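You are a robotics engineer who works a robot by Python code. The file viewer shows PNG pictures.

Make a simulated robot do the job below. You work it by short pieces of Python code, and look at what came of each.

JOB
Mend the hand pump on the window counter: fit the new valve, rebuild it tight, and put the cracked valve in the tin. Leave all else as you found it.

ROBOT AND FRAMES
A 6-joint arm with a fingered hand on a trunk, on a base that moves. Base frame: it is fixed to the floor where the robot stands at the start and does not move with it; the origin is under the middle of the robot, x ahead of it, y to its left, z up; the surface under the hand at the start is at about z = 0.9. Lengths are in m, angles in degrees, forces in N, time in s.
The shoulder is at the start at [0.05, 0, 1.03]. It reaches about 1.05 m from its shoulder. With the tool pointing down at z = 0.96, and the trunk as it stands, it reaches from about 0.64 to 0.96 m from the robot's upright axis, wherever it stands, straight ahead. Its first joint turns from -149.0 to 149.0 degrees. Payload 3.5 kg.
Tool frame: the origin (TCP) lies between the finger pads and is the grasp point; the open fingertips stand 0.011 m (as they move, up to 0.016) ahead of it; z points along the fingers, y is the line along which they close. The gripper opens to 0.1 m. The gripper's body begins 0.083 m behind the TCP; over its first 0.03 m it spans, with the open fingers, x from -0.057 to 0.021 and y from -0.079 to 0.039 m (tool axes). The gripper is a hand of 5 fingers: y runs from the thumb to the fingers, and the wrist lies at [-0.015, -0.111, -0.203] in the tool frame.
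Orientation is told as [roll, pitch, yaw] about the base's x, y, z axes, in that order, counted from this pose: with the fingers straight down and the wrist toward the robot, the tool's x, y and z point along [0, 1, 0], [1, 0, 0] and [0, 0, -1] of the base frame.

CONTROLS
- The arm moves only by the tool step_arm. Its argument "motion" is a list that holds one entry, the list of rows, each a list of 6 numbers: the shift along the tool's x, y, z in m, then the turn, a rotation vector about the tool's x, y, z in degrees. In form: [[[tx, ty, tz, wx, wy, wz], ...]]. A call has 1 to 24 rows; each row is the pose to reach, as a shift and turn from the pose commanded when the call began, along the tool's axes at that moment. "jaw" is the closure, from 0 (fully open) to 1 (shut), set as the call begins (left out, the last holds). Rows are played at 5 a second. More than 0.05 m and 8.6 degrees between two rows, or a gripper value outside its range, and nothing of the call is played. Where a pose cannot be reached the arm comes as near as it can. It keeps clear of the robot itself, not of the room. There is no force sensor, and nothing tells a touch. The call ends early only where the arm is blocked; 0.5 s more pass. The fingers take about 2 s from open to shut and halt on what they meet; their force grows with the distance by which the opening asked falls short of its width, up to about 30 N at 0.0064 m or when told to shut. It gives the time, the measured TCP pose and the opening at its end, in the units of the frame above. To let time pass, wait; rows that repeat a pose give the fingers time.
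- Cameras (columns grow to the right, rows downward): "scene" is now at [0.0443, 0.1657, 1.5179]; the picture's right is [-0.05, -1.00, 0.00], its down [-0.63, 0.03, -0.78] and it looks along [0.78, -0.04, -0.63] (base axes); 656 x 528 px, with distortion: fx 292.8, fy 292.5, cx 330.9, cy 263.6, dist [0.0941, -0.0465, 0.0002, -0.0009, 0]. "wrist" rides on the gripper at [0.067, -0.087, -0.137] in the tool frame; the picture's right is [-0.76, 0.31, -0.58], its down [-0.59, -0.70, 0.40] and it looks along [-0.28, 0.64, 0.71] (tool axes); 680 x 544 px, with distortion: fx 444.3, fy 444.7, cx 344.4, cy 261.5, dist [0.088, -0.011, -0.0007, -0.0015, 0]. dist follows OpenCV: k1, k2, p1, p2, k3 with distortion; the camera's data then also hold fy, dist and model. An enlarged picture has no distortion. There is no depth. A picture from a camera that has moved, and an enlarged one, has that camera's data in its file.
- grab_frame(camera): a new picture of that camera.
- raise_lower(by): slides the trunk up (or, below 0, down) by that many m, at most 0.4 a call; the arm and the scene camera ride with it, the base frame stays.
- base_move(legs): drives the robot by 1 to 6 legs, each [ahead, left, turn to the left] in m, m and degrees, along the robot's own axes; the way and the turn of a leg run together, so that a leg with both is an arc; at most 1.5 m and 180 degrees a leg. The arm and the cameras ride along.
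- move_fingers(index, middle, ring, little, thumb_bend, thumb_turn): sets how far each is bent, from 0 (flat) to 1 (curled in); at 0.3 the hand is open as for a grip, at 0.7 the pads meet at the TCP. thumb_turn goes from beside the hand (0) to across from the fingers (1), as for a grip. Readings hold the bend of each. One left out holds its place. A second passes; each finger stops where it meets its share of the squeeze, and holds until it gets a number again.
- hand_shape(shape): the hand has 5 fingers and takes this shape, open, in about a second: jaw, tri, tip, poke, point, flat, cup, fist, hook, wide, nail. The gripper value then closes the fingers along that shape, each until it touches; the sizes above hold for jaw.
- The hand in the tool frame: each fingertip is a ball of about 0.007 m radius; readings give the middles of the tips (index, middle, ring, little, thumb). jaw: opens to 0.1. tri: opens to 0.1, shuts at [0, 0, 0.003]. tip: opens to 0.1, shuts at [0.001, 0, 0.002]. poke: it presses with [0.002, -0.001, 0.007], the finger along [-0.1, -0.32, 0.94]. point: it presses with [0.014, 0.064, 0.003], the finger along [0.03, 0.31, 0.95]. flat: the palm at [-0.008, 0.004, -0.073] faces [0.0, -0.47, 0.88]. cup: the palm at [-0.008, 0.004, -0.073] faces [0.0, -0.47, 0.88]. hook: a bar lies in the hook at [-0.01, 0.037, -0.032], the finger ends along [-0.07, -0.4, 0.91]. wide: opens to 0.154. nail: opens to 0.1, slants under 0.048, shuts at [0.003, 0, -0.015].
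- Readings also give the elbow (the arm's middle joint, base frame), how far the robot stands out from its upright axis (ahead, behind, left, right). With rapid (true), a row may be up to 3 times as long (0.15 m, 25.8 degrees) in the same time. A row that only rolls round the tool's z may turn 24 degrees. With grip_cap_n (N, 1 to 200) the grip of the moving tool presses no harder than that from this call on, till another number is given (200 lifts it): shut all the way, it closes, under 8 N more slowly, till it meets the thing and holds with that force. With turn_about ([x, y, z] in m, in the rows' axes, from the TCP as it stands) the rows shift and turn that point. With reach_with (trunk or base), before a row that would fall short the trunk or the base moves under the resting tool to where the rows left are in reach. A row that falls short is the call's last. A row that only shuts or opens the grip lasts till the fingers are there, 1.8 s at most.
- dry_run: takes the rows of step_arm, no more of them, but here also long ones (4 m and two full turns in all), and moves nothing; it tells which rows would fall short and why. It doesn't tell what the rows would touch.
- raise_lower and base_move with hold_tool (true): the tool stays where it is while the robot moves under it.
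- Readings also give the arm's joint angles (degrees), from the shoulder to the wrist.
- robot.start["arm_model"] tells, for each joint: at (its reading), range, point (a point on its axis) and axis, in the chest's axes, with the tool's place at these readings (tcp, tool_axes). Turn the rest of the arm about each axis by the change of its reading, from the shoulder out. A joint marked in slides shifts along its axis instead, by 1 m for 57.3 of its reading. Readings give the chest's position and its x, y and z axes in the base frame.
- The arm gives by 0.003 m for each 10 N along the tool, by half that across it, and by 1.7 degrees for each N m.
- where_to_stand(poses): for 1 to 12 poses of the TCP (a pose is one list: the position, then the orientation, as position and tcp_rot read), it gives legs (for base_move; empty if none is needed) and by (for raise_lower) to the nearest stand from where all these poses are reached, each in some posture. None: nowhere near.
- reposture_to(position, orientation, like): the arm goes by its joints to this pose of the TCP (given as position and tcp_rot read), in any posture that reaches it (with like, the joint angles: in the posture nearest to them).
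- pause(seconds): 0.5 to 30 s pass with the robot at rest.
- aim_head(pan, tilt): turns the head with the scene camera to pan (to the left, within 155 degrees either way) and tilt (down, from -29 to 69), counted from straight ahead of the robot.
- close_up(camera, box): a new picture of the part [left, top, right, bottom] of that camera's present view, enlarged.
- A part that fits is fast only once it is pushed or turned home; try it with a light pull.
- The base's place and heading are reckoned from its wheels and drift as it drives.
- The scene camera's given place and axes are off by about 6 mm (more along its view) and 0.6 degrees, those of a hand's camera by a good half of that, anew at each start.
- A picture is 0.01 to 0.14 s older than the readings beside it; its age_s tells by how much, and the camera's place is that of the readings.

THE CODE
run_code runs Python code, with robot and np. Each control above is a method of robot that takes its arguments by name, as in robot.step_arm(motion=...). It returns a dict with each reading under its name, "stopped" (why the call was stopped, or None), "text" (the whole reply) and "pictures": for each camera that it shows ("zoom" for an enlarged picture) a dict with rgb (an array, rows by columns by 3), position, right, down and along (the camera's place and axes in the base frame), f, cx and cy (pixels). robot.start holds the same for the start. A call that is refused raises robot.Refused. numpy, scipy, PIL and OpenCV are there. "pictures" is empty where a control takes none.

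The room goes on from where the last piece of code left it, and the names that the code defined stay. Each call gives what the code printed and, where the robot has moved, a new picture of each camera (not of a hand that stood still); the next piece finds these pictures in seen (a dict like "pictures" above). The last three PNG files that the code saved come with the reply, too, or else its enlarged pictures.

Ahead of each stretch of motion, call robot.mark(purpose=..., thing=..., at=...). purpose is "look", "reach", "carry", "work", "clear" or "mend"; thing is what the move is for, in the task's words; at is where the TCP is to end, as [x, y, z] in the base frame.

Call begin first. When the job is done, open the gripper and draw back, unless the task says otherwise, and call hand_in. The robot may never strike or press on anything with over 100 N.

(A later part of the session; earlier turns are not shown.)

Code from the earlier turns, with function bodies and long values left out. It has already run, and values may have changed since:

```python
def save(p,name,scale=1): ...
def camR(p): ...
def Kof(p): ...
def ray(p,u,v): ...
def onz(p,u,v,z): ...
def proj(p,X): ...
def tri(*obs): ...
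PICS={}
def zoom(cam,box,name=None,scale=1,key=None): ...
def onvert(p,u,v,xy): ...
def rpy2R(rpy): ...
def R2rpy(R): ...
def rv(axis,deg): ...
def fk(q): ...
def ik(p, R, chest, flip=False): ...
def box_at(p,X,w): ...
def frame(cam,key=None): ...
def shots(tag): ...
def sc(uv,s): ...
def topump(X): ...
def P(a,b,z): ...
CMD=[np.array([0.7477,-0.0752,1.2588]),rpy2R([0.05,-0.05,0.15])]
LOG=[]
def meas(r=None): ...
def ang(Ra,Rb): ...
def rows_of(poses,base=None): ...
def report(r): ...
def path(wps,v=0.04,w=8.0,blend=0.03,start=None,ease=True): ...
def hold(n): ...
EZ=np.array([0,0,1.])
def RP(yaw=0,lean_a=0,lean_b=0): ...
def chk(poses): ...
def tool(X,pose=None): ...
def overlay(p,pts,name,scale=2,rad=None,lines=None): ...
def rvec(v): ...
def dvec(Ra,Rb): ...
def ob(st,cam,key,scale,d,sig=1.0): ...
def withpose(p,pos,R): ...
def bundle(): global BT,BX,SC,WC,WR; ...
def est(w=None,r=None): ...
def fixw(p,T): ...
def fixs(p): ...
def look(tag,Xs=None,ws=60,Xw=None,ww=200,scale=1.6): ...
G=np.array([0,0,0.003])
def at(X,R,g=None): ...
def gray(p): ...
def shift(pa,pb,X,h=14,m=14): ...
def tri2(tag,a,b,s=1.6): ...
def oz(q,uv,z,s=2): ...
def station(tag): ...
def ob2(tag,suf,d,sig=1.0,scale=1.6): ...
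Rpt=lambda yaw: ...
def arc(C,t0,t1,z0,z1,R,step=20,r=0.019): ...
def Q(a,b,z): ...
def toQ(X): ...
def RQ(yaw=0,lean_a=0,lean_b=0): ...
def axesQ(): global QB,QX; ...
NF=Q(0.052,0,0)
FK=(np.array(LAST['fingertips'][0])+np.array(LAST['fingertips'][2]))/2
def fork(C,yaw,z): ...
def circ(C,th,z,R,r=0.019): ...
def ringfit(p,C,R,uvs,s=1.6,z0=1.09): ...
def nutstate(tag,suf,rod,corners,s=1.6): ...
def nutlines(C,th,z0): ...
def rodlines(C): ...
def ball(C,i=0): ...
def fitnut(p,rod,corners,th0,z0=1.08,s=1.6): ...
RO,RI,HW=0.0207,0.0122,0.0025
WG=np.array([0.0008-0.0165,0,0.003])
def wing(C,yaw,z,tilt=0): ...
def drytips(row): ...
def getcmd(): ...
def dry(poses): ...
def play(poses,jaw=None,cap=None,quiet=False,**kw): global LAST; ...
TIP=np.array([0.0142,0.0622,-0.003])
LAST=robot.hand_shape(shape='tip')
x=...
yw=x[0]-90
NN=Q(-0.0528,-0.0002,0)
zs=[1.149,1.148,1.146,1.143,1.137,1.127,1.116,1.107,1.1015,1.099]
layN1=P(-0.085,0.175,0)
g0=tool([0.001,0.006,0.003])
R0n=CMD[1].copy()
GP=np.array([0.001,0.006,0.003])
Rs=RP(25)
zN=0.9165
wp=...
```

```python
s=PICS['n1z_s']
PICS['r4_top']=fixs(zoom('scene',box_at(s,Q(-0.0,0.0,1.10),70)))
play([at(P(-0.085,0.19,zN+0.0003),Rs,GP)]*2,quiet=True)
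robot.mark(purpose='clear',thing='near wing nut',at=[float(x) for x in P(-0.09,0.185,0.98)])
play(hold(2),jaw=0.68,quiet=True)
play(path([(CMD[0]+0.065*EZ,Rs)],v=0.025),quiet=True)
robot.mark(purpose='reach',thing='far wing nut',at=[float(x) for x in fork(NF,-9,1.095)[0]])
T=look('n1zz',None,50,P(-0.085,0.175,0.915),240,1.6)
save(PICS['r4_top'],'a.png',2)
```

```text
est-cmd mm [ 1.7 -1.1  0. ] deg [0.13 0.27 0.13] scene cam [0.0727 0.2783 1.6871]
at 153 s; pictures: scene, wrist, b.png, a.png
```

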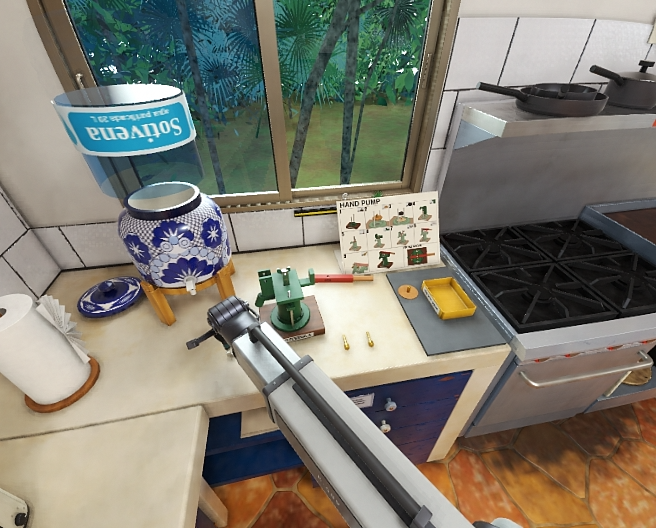

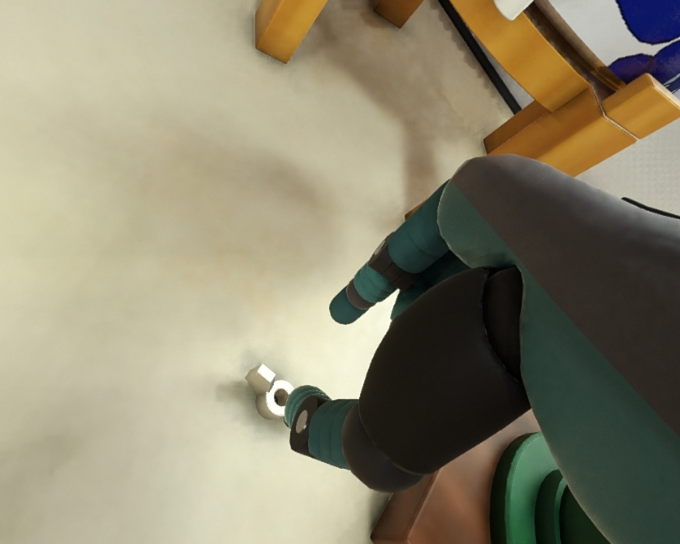

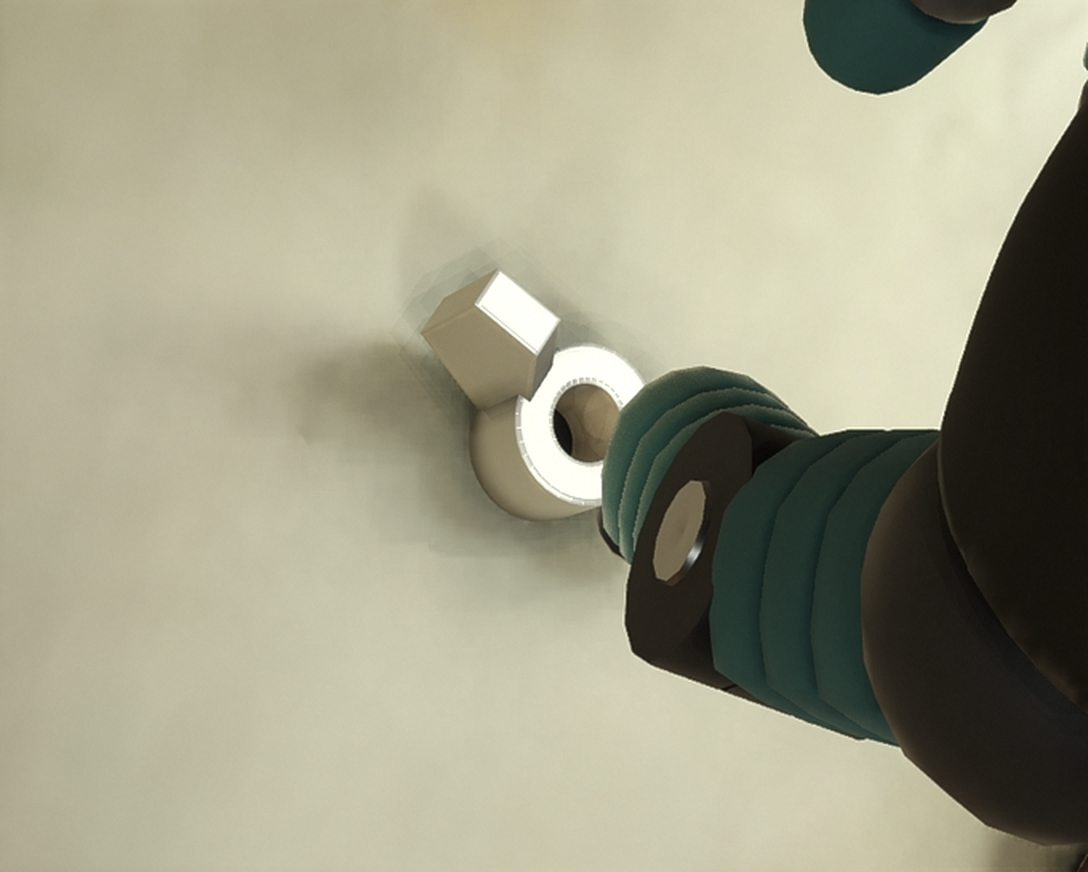

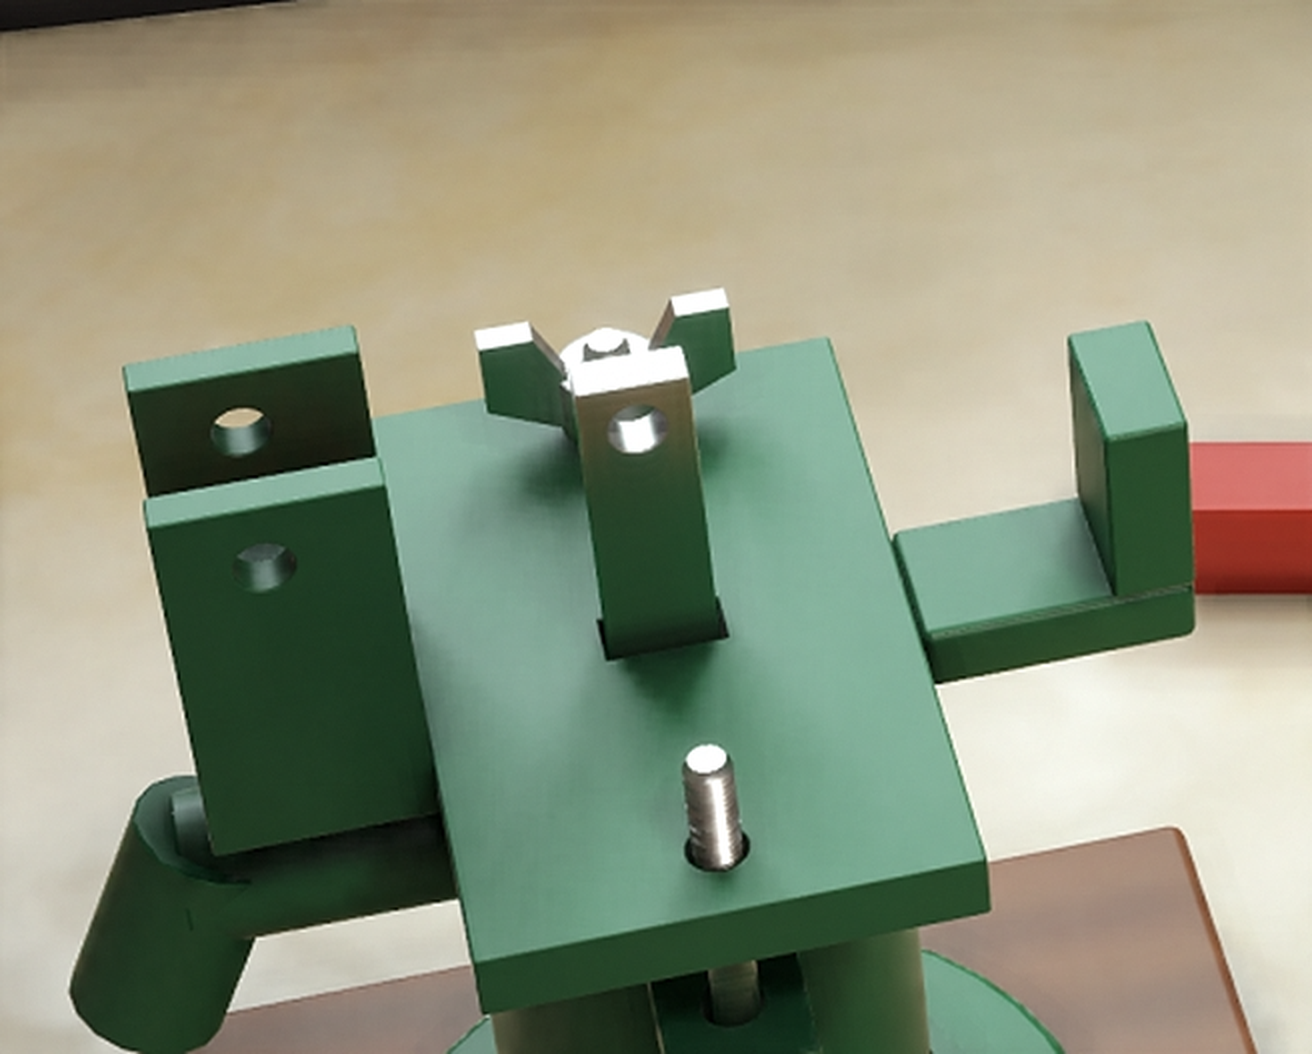

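```python
print(FK,TIP,WG,NN,NF,G)
q=robot.grab_frame(camera='scene')['pictures']['scene']
save(q,'a.png',2)
```

```text
[-0.0102  0.0478 -0.0005] [ 0.0142  0.0622 -0.003 ] [-0.0157  0.      0.003 ] [0.6937 0.3666 0.    ] [0.7961 0.3887 0.    ] [0.    0.    0.003]
at 153 s; pictures: a.png
```

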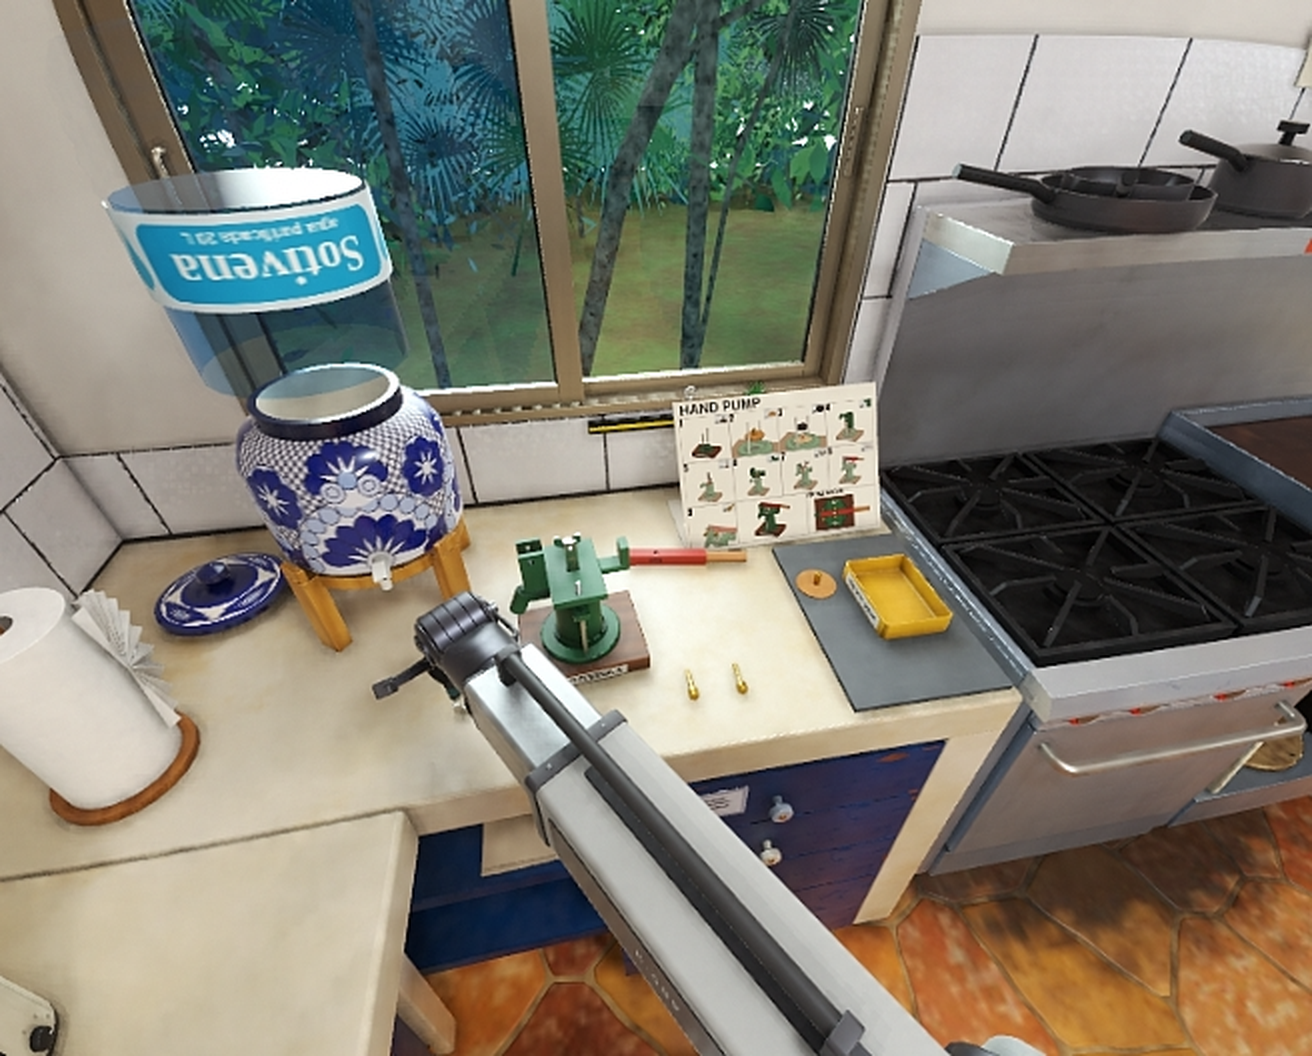

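```python
np.set_printoptions(precision=4,suppress=True,linewidth=160)
for i,(p,R,r) in enumerate(LOG):
    if r['clock']>85:
        print(i,r['clock'],toQ(p),np.round(r['tcp_rot']),r.get('shape'),r['bend'],r['finger_gap'])
s=fixs(frame('scene'))
q=zoom('scene',box_at(s,Q(0,0,1.05),110),'a.png',2)
PICS['f0']=fixs(q)
```

```text
38 88.8 [-0.0994 -0.0153  1.097 ] [-0.  0. 42.] fingers [0.27, 1.0, 0.99, 1.0, 0.35, 0.98] 0.097
39 89.5 [-0.0915 -0.0207  1.096 ] [-0.  0. 42.] fingers [0.3, 1.0, 0.99, 1.0, 0.35, 0.98] 0.0935
40 90.7 [-0.1121 -0.0216  1.096 ] [-0.  0. 42.] fingers [0.31, 1.0, 0.99, 1.0, 0.35, 0.98] 0.0922
41 91.7 [-0.1179 -0.0375  1.096 ] [-0.  0. 42.] fingers [0.31, 1.0, 0.99, 1.0, 0.35, 0.98] 0.0922
42 92.7 [-0.107  -0.0506  1.096 ] [-0.  0. 42.] fingers [0.31, 1.0, 0.99, 1.0, 0.35, 0.98] 0.0922
43 95.3 [-0.0874 -0.0461  1.096 ] [-0.  0. 42.] fingers [0.33, 1.0, 1.0, 1.0, 0.35, 0.98] 0.0892
44 96.6 [-0.0856 -0.0256  1.096 ] [-0.  0. 42.] fingers [0.32, 1.0, 1.0, 1.0, 0.35, 0.98] 0.091
45 97.7 [-0.0841 -0.0282  1.141 ] [-0.  0. 42.] fingers [0.31, 1.0, 1.0, 1.0, 0.35, 0.98] 0.0934
46 101.4 [-0.0413  0.0111  1.118 ] [ -0.   0. -36.] tip [0.63, 0.91, 0.94, 0.96, 0.63, 1.0] 0.0233
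47 102.3 [-0.0413  0.0115  1.0985] [ -0.  -0. -36.] tip [0.63, 0.91, 0.94, 0.96, 0.63, 1.0] 0.0233
48 107.4 [-0.0413  0.0115  1.0985] [ -0.  -0. -36.] tip [0.7, 1.0, 1.0, 1.0, 0.7, 1.0] 0.0
49 111.0 [-0.0677 -0.0048  1.1025] [-0. -0. 86.] tip [0.69, 1.0, 1.0, 1.0, 0.7, 1.0] 0.0
50 111.7 [-0.0684  0.0044  1.1027] [ 0. -0. 86.] tip [0.69, 1.0, 1.0, 1.0, 0.7, 1.0] 0.0009
51 112.5 [-0.0677  0.0058  1.1032] [ 0.  0. 80.] tip [0.7, 1.0, 1.0, 1.0, 0.7, 1.0] 0.0003
52 113.6 [-0.0677  0.0058  1.0995] [ 0.  0. 80.] tip [0.63, 0.99, 1.0, 1.0, 0.65, 1.0] 0.0192
53 115.2 [-0.0651  0.01    1.148 ] [ 0.  0. 62.] tip [0.57, 0.91, 0.93, 0.96, 0.58, 1.0] 0.0288
54 118.5 [-0.1006 -0.0264  1.1304] [-0. 18. 44.] point [0.26, 1.0, 1.0, 1.0, 1.0, 0.86] 0.0
55 119.3 [-0.0998 -0.0253  1.1114] [-0. 18. 44.] point [0.26, 1.0, 1.0, 1.0, 1.0, 0.86] 0.0
56 120.8 [-0.113  -0.0535  1.1114] [ 0. 18. 44.] point [0.26, 1.0, 1.0, 1.0, 1.0, 0.86] 0.0
57 122.6 [-0.0843 -0.0585  1.1114] [-0. 18. 44.] point [0.29, 1.0, 1.0, 1.0, 1.0, 0.86] 0.0931
58 127.0 [-0.085  -0.0578  1.1124] [-0. 18. 44.] point [0.29, 1.0, 1.0, 1.0, 1.0, 0.86] 0.0931
59 132.8 [-0.0859 -0.0566  1.1157] [-0. 18. 44.] point [0.27, 1.0, 1.0, 1.0, 1.0, 0.86] 0.0931
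60 134.1 [-0.095  -0.0265  1.1157] [-0. 18. 44.] point [0.27, 1.0, 1.0, 1.0, 1.0, 0.86] 0.0931
61 135.8 [-0.0609  0.0135  1.153 ] [ 0.  0. 42.] point [0.27, 1.0, 1.0, 1.0, 1.0, 0.86] 0.0931
62 139.2 [-0.06    0.0137  1.102 ] [ 0.  0. 40.] tip [0.63, 0.91, 0.94, 0.96, 0.62, 1.0] 0.0255
63 144.2 [-0.06    0.0137  1.102 ] [ 0.  0. 40.] tip [0.65, 0.98, 1.0, 1.0, 0.7, 1.0] 0.0142
64 145.0 [-0.06    0.0137  1.108 ] [ 0.  0. 40.] tip [0.65, 1.0, 1.0, 1.0, 0.7, 1.0] 0.0143
65 146.5 [-0.0602  0.0142  1.1281] [-9.  0. 39.] tip [0.65, 1.0, 1.0, 1.0, 0.7, 1.0] 0.0111
66 149.6 [-0.0884  0.201   0.9215] [ 0.  0. 32.] tip [0.65, 1.0, 1.0, 1.0, 0.7, 1.0] 0.0108
67 150.0 [-0.0884  0.201   0.9198] [ 0.  0. 32.] tip [0.65, 1.0, 1.0, 1.0, 0.7, 1.0] 0.0108
68 151.9 [-0.0884  0.201   0.9198] [ 0.  0. 32.] tip [0.54, 0.91, 0.94, 0.96, 0.57, 1.0] 0.0291
69 153.2 [-0.0884  0.201   0.9848] [ 0.  0. 32.] tip [0.55, 0.91, 0.93, 0.96, 0.57, 1.0] 0.0288
at 153 s; pictures: a.png
```

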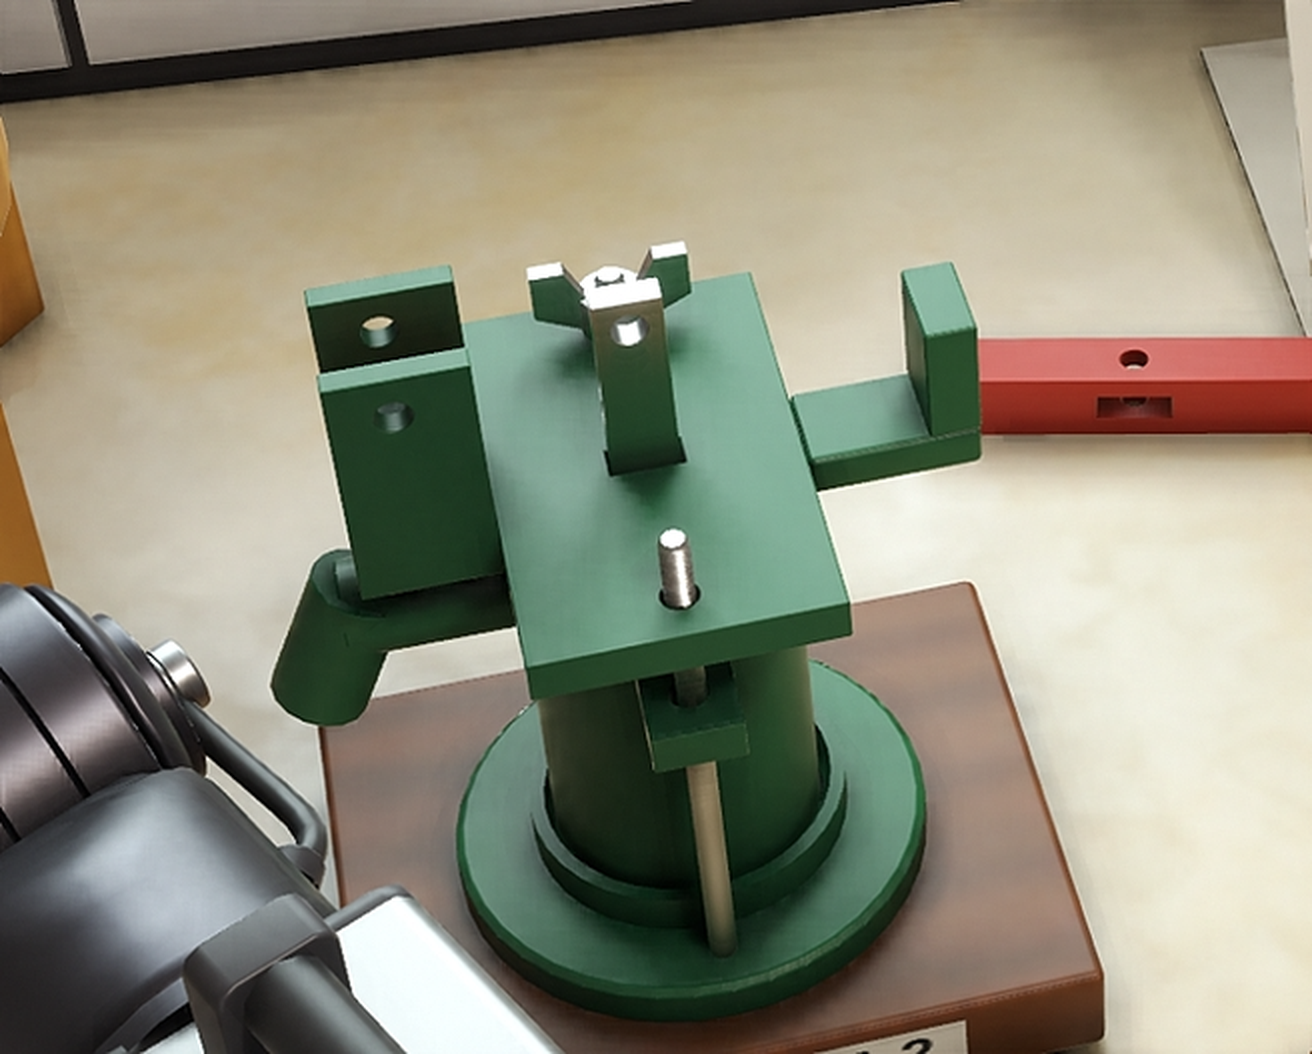

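```python
for i,(p,R,r) in enumerate(LOG):
    if 25<=i<38:
        print(i,r['clock'],toQ(p),np.round(r['tcp_rot']),r.get('shape'),r['bend'],r['finger_gap'])
        print('    ',r['fingertips'])
print(LOG[46][2]['fingertips']);print(LOG[48][2]['fingertips']);print(LOG[57][2]['fingertips']);print(LOG[59][2]['fingertips'])
```

```text
25 57.5 [-0.0198 -0.0327  1.131 ] [-0. -0.  7.] tri [0.63, 0.64, 1.0, 1.0, 0.62, 1.0] 0.0151
     [[0.0085, 0.0139, 0.0041], [-0.0091, 0.0151, 0.0033], [-0.0231, -0.0189, -0.0549], [-0.0323, -0.0169, -0.0631], [0.0006, -0.0175, 0.0041]]
26 59.0 [-0.0198 -0.0327  1.171 ] [-0.  0.  7.] tri [0.64, 0.64, 1.0, 1.0, 0.62, 1.0] 0.0135
     [[0.0097, 0.0145, 0.0039], [-0.0091, 0.0151, 0.0033], [-0.0231, -0.0189, -0.0549], [-0.0323, -0.0169, -0.0631], [0.0003, -0.0192, 0.0031]]
27 63.0 [ 0.0921 -0.2437  0.93  ] [-8.  0.  5.] tri [0.7, 0.77, 0.99, 1.0, 0.72, 1.0] 0.0001
     [[0.0082, 0.0067, 0.002], [-0.0101, -0.0068, -0.0023], [-0.0228, -0.0187, -0.0489], [-0.0308, -0.0167, -0.059], [0.0002, 0.006, -0.0009]]
28 64.5 [ 0.0332 -0.2284  1.02  ] [-0.  0. 15.] tri [0.71, 0.76, 1.0, 1.0, 0.71, 1.0] 0.0001
     [[0.0094, 0.0048, 0.0009], [-0.0102, -0.0066, -0.0009], [-0.0238, -0.0194, -0.0507], [-0.0321, -0.0171, -0.0593], [-0.0003, 0.0054, -0.0009]]
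29 69.0 [-0.1305 -0.0448  1.1402] [-0. 18. 42.] point [0.26, 1.0, 1.0, 1.0, 1.0, 0.87] 0.0001
     [[0.0138, 0.0619, -0.0048], [-0.0105, -0.0184, -0.0457], [-0.0235, -0.0227, -0.051], [-0.0338, -0.0195, -0.0547], [0.0183, 0.0292, -0.0238]]
30 69.9 [-0.13   -0.0411  1.1116] [-0. 18. 42.] point [0.26, 1.0, 1.0, 1.0, 1.0, 0.87] 0.0001
     [[0.0138, 0.0619, -0.0048], [-0.0105, -0.0184, -0.0457], [-0.0235, -0.0227, -0.051], [-0.0338, -0.0195, -0.0547], [0.0183, 0.0292, -0.0238]]
31 71.6 [-0.1169 -0.0504  1.1116] [ 0. 18. 43.] point [0.29, 1.0, 1.0, 1.0, 1.0, 0.87] 0.0001
     [[0.0179, 0.0578, -0.0021], [-0.0105, -0.0184, -0.0457], [-0.0235, -0.0227, -0.051], [-0.0338, -0.0195, -0.0547], [0.0183, 0.0292, -0.0238]]
32 72.7 [-0.1116 -0.0506  1.1116] [ 0. 18. 44.] point [0.32, 1.0, 1.0, 1.0, 1.0, 0.87] 0.093
     [[0.0168, 0.0546, -0.0007], [-0.0105, -0.0184, -0.0457], [-0.0235, -0.0227, -0.051], [-0.0338, -0.0195, -0.0547], [0.0183, 0.0292, -0.0238]]
33 74.2 [-0.1067 -0.0515  1.1116] [ 0. 18. 43.] point [0.26, 1.0, 1.0, 1.0, 1.0, 0.87] 0.093
     [[0.0055, 0.0631, -0.0035], [-0.0105, -0.0184, -0.0457], [-0.0235, -0.0227, -0.051], [-0.0338, -0.0195, -0.0547], [0.0183, 0.0292, -0.0238]]
34 75.9 [-0.116  -0.0547  1.1516] [-0. 18. 42.] point [0.26, 1.0, 1.0, 1.0, 1.0, 0.87] 0.0002
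     [[0.0142, 0.062, -0.0029], [-0.0105, -0.0184, -0.0457], [-0.0235, -0.0227, -0.051], [-0.0338, -0.0195, -0.0547], [0.0183, 0.0292, -0.0238]]
35 79.4 [-0.105   0.011   1.1355] [-0.  0. 12.] fingers [0.28, 1.0, 0.46, 1.0, 0.35, 0.98] 0.0955
     [[0.0062, 0.0586, -0.0012], [-0.0105, -0.0184, -0.0457], [-0.0266, 0.037, 0.0001], [-0.033, -0.0198, -0.0555], [-0.0003, -0.0524, 0.0045]]
36 81.0 [-0.0976  0.0188  1.0944] [-0. -0.  3.] fingers [0.28, 1.0, 0.46, 1.0, 0.35, 0.98] 0.0955
     [[0.0062, 0.0586, -0.0012], [-0.0105, -0.0184, -0.0457], [-0.0266, 0.037, 0.0001], [-0.033, -0.0198, -0.0555], [-0.0003, -0.0524, 0.0045]]
37 83.0 [-0.0993 -0.0141  1.0944] [-0.  0. 42.] fingers [0.34, 1.0, 0.38, 1.0, 0.35, 0.98] 0.0886
     [[0.0057, 0.0522, 0.0011], [-0.0105, -0.0184, -0.0457], [-0.0289, 0.0471, -0.0009], [-0.033, -0.0198, -0.0555], [-0.0003, -0.0524, 0.0045]]
[[0.0002, 0.0171, 0.0037], [-0.0091, -0.0114, -0.0321], [-0.0234, -0.0172, -0.0411], [-0.0321, -0.0166, -0.0488], [0.0016, -0.0183, 0.0026]]
[[0.0015, 0.0071, 0.0014], [-0.0084, -0.0154, -0.0481], [-0.0229, -0.0198, -0.055], [-0.0321, -0.0171, -0.0627], [0.0005, -0.0082, 0.0032]]
[[0.012, 0.0586, -0.0025], [-0.0092, -0.0198, -0.0453], [-0.0235, -0.0222, -0.051], [-0.0342, -0.0194, -0.0551], [0.0176, 0.0303, -0.0232]]
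[[0.0138, 0.0622, -0.0038], [-0.0092, -0.0198, -0.0453], [-0.0235, -0.0222, -0.051], [-0.0342, -0.0194, -0.0551], [0.0176, 0.0303, -0.0232]]
at 153 s; pictures: none, as the robot has not moved
```

```python
robot.mark(purpose='reach',thing='far wing nut',at=[float(x) for x in fork(NF,-9,1.095)[0]])
LAST=robot.move_fingers(index=0.28, ring=0.46, middle=0, little=0, thumb_bend=0, thumb_turn=1)
print(LAST['bend'],LAST['fingertips'])
h=fork(NF,-9,1.16)
w=path([(P(-0.07,0.15,1.17),RP(15)),h],v=0.035,blend=0.05)
print(len(w))
r=play(w)
print(r['bend'],r['fingertips'])
T=look('f1',Xs=NF+1.11*EZ,ws=90,Xw=NF+1.11*EZ,ww=260)
```

```text
[0.41, 0.81, 0.84, 0.89, 0.38, 0.98] [[0.0061, 0.0452, 0.0027], [-0.0092, -0.0019, -0.0184], [-0.0257, -0.008, -0.0248], [-0.0354, -0.0109, -0.0384], [0.0047, -0.0486, 0.0038]]
12
t 157.3 pump [0.0215 0.0108 1.1575] rpy [0.3, 0.2, 3.4] err mm(pump axes) [ 0.6 -1.6 -1.9] rot err [0.3 0.2 0.3] gap 0.1106 stopped None
[0.28, 0.31, 0.55, 0.55, 0.0, 0.98] [[0.0061, 0.0581, -0.0016], [-0.0099, 0.0573, -0.0017], [-0.0269, 0.0292, -0.0037], [-0.0412, 0.0333, -0.0189], [0.0025, -0.0672, -0.0011]]
est-cmd mm [ 0.9 -1.9 -1. ] deg [0.26 0.2  0.35] scene cam [0.0732 0.2778 1.6872]
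at 157 s; pictures: scene, wrist, a.png, b.png
```

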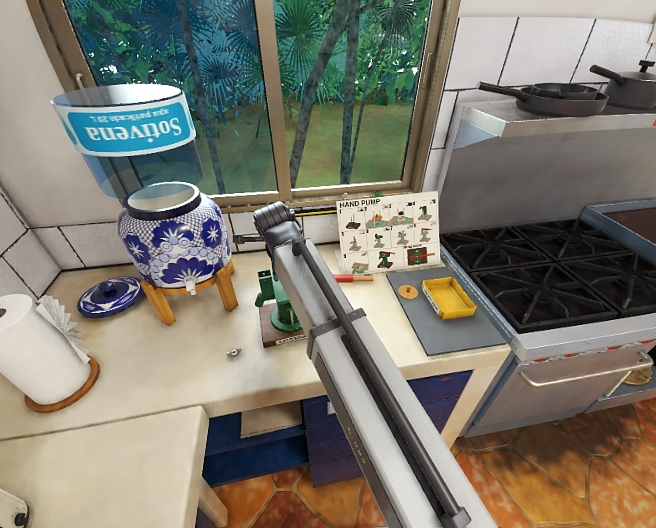

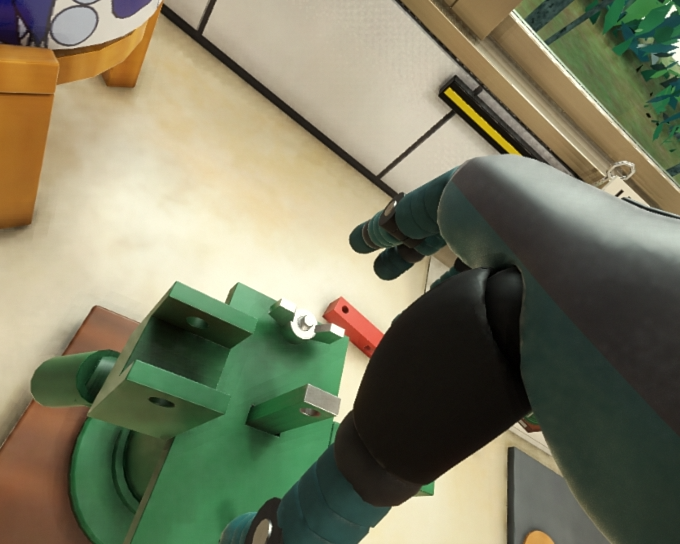

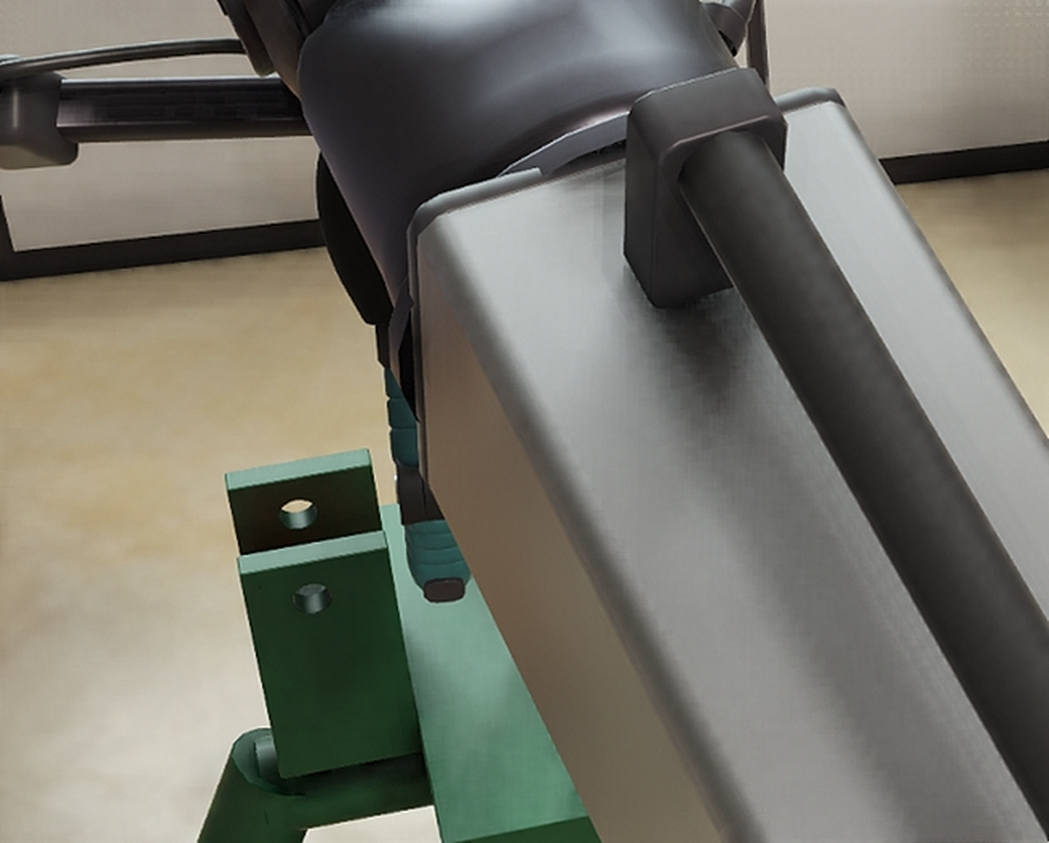

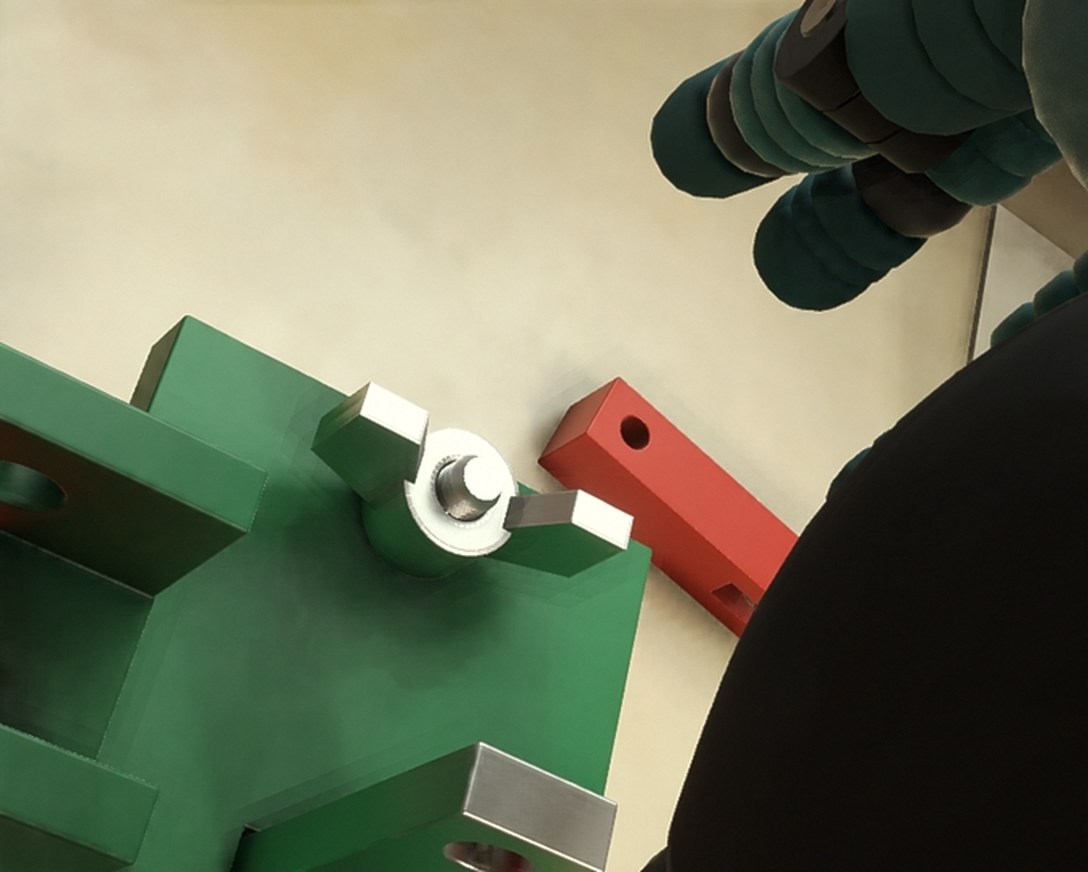

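```python
print(RO,RI,HW)
p=PICS['f1_wz']
print(toQ(onz(p,*sc((483,478),1.6),1.0965)))
for uv in [(370,383),(358,412),(633,515),(627,549),(429,412),(418,443),(580,490),(572,521)]:
    print(toQ(onz(p,*sc(uv,1.6),1.101)))
for uv in [(480,743),(616,803),(465,812)]:
    print('plunger',toQ(onz(p,*sc(uv,1.6),1.134)))
for uv in [(187,317),(651,548)]:
    print('cap',toQ(onz(p,*sc(uv,1.6),1.078)))
r=robot.grab_frame(camera='wrist');print(r['text'][:900])
```

```text
0.0207 0.0122 0.0025
[0.0508 0.0004 1.0965]
[0.053  0.0212 1.101 ]
[0.0484 0.0215 1.101 ]
[ 0.0537 -0.0206  1.101 ]
[ 0.0486 -0.0208  1.101 ]
[0.0532 0.0123 1.101 ]
[0.0484 0.0126 1.101 ]
[ 0.0533 -0.0117  1.101 ]
[ 0.0485 -0.0116  1.101 ]
plunger [0.0016 0.0102 1.134 ]
plunger [ 0.0017 -0.0068  1.134 ]
plunger [-0.0055  0.01    1.134 ]
cap [0.0629 0.0407 1.078 ]
cap [ 0.0641 -0.0381  1.078 ]
taken
at 157 s; pictures: none, as the robot has not moved
```

```python
NF=Q(0.051,0.0005,0)
r=play(path([fork(NF,-9,1.113)],v=0.008),cap=30)
print(r['bend'],r['fingertips'])
T=look('f2',Xw=NF+1.10*EZ,ww=260)
p=PICS['f2_wz']
overlay(p,[T[0]+T[1]@np.array(t) for t in r['fingertips'][:3]],'b.png',1.6,rad=0.007)
for t in r['fingertips']: print(toQ(T[0]+T[1]@np.array(t)))
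```

```text
t 159.2 pump [0.0202 0.0115 1.1128] rpy [0.0, 0.0, 3.1] err mm(pump axes) [ 0.3 -1.4  0.4] rot err [ 0.  0. -0.] gap 0.111 stopped None
[0.28, 0.0, 0.46, 0.0, 0.02, 1.0] [[0.0061, 0.0581, -0.0016], [-0.011, 0.1019, -0.0225], [-0.0273, 0.0372, -0.0005], [-0.0538, 0.0727, -0.0377], [0.0031, -0.0679, -0.0018]]
est-cmd mm [ 0.3 -0.7 -0.4] deg [ 0.05 -0.01  0.04] scene cam [0.0731 0.2778 1.6872]
[0.064  0.0143 1.1137]
[ 0.1046 -0.0094  1.1346]
[ 0.0381 -0.0154  1.1125]
[ 0.069  -0.0472  1.1497]
[-0.061   0.031   1.1139]
at 159 s; pictures: scene, wrist, b.png
```

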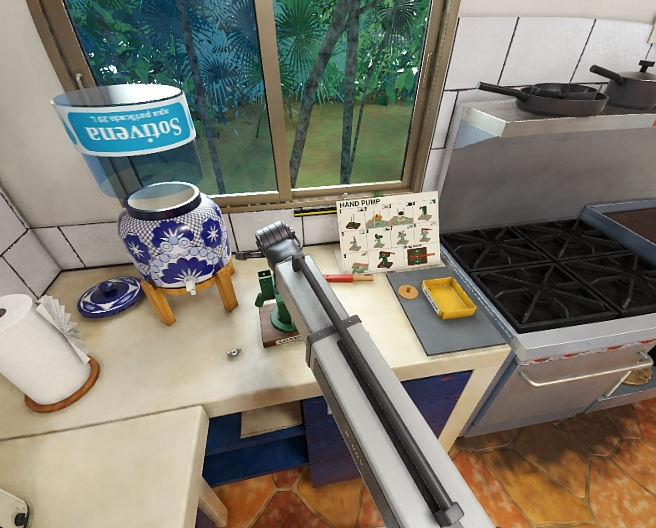

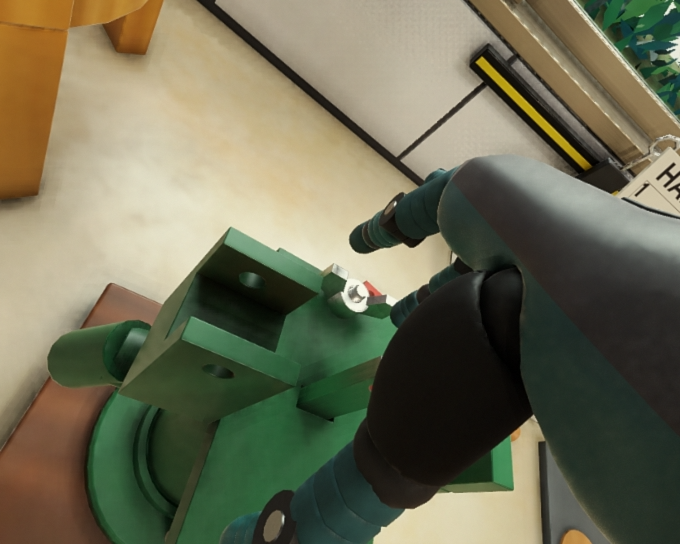

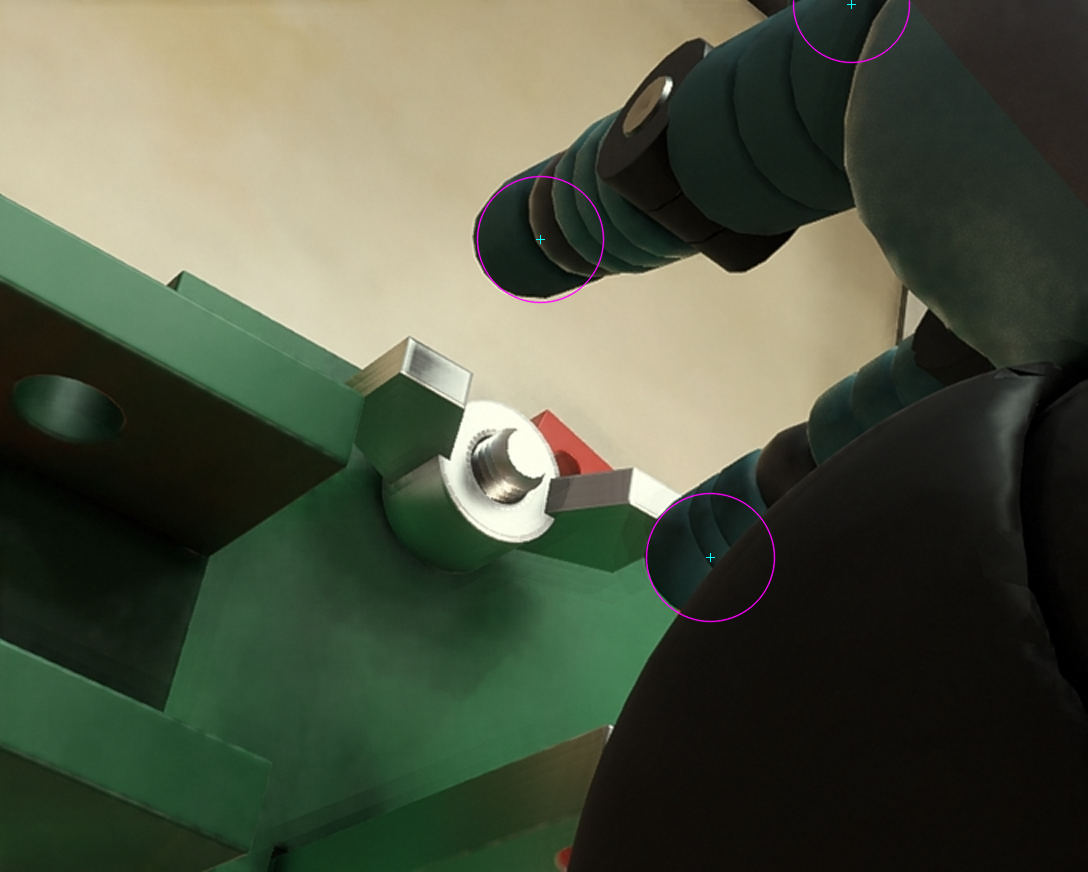

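```python
def fork(C,yaw,z,tilt=5): return at(C+z*EZ,RQ(yaw)@rv([1,0,0],tilt),FK)
FK=np.array([-0.0106,0.0477,-0.001])
ps=path([fork(NF,-9,1.095)],v=0.007)
turn=[fork(NF,y,1.095) for y in np.linspace(-9,30,9)[1:]]
print(dry(ps+turn))
r=play(ps)
print(r['fingertips'])
robot.mark(purpose='work',thing='far wing nut',at=[float(x) for x in turn[-1][0]])
r=play(turn)
print(r['bend'],r['fingertips'])
T=look('f3',Xs=NF+1.10*EZ,ws=90,Xw=NF+1.10*EZ,ww=260)
for t in r['fingertips']: print(toQ(T[0]+T[1]@np.array(t)))
```

```text
every row is in reach
t 160.3 pump [0.0193 0.0125 1.0982] rpy [-0.2, 5.0, 3.1] err mm(pump axes) [-0.8 -0.7  0. ] rot err [-0.2 -0.   0. ] gap 0.1109 stopped None
[[0.0061, 0.0581, -0.0016], [-0.011, 0.1019, -0.0225], [-0.0273, 0.0372, -0.0005], [-0.0538, 0.0727, -0.0377], [0.0036, -0.0678, -0.001]]
t 162.4 pump [ 0.0218 -0.0197  1.0974] rpy [-0.1, 4.9, 41.8] err mm(pump axes) [-0.2 -0.5 -0.8] rot err [-0.  -0.1 -0.3] gap 0.1057 stopped None
[0.34, 0.0, 0.38, 0.0, 0.02, 1.0] [[0.0077, 0.0525, 0.0012], [-0.011, 0.1019, -0.0225], [-0.0296, 0.0468, -0.0013], [-0.0538, 0.0727, -0.0377], [0.0041, -0.0685, -0.0018]]
est-cmd mm [ 0.5 -0.6 -0.3] deg [-0.06 -0.12 -0.27] scene cam [0.0732 0.2772 1.6872]
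[0.0464 0.0178 1.0922]
[0.1002 0.027  1.1116]
[ 0.0602 -0.0173  1.0952]
[ 0.0973 -0.0239  1.1293]
[-0.0563 -0.045   1.1056]
at 162 s; pictures: scene, wrist, a.png, b.png
```

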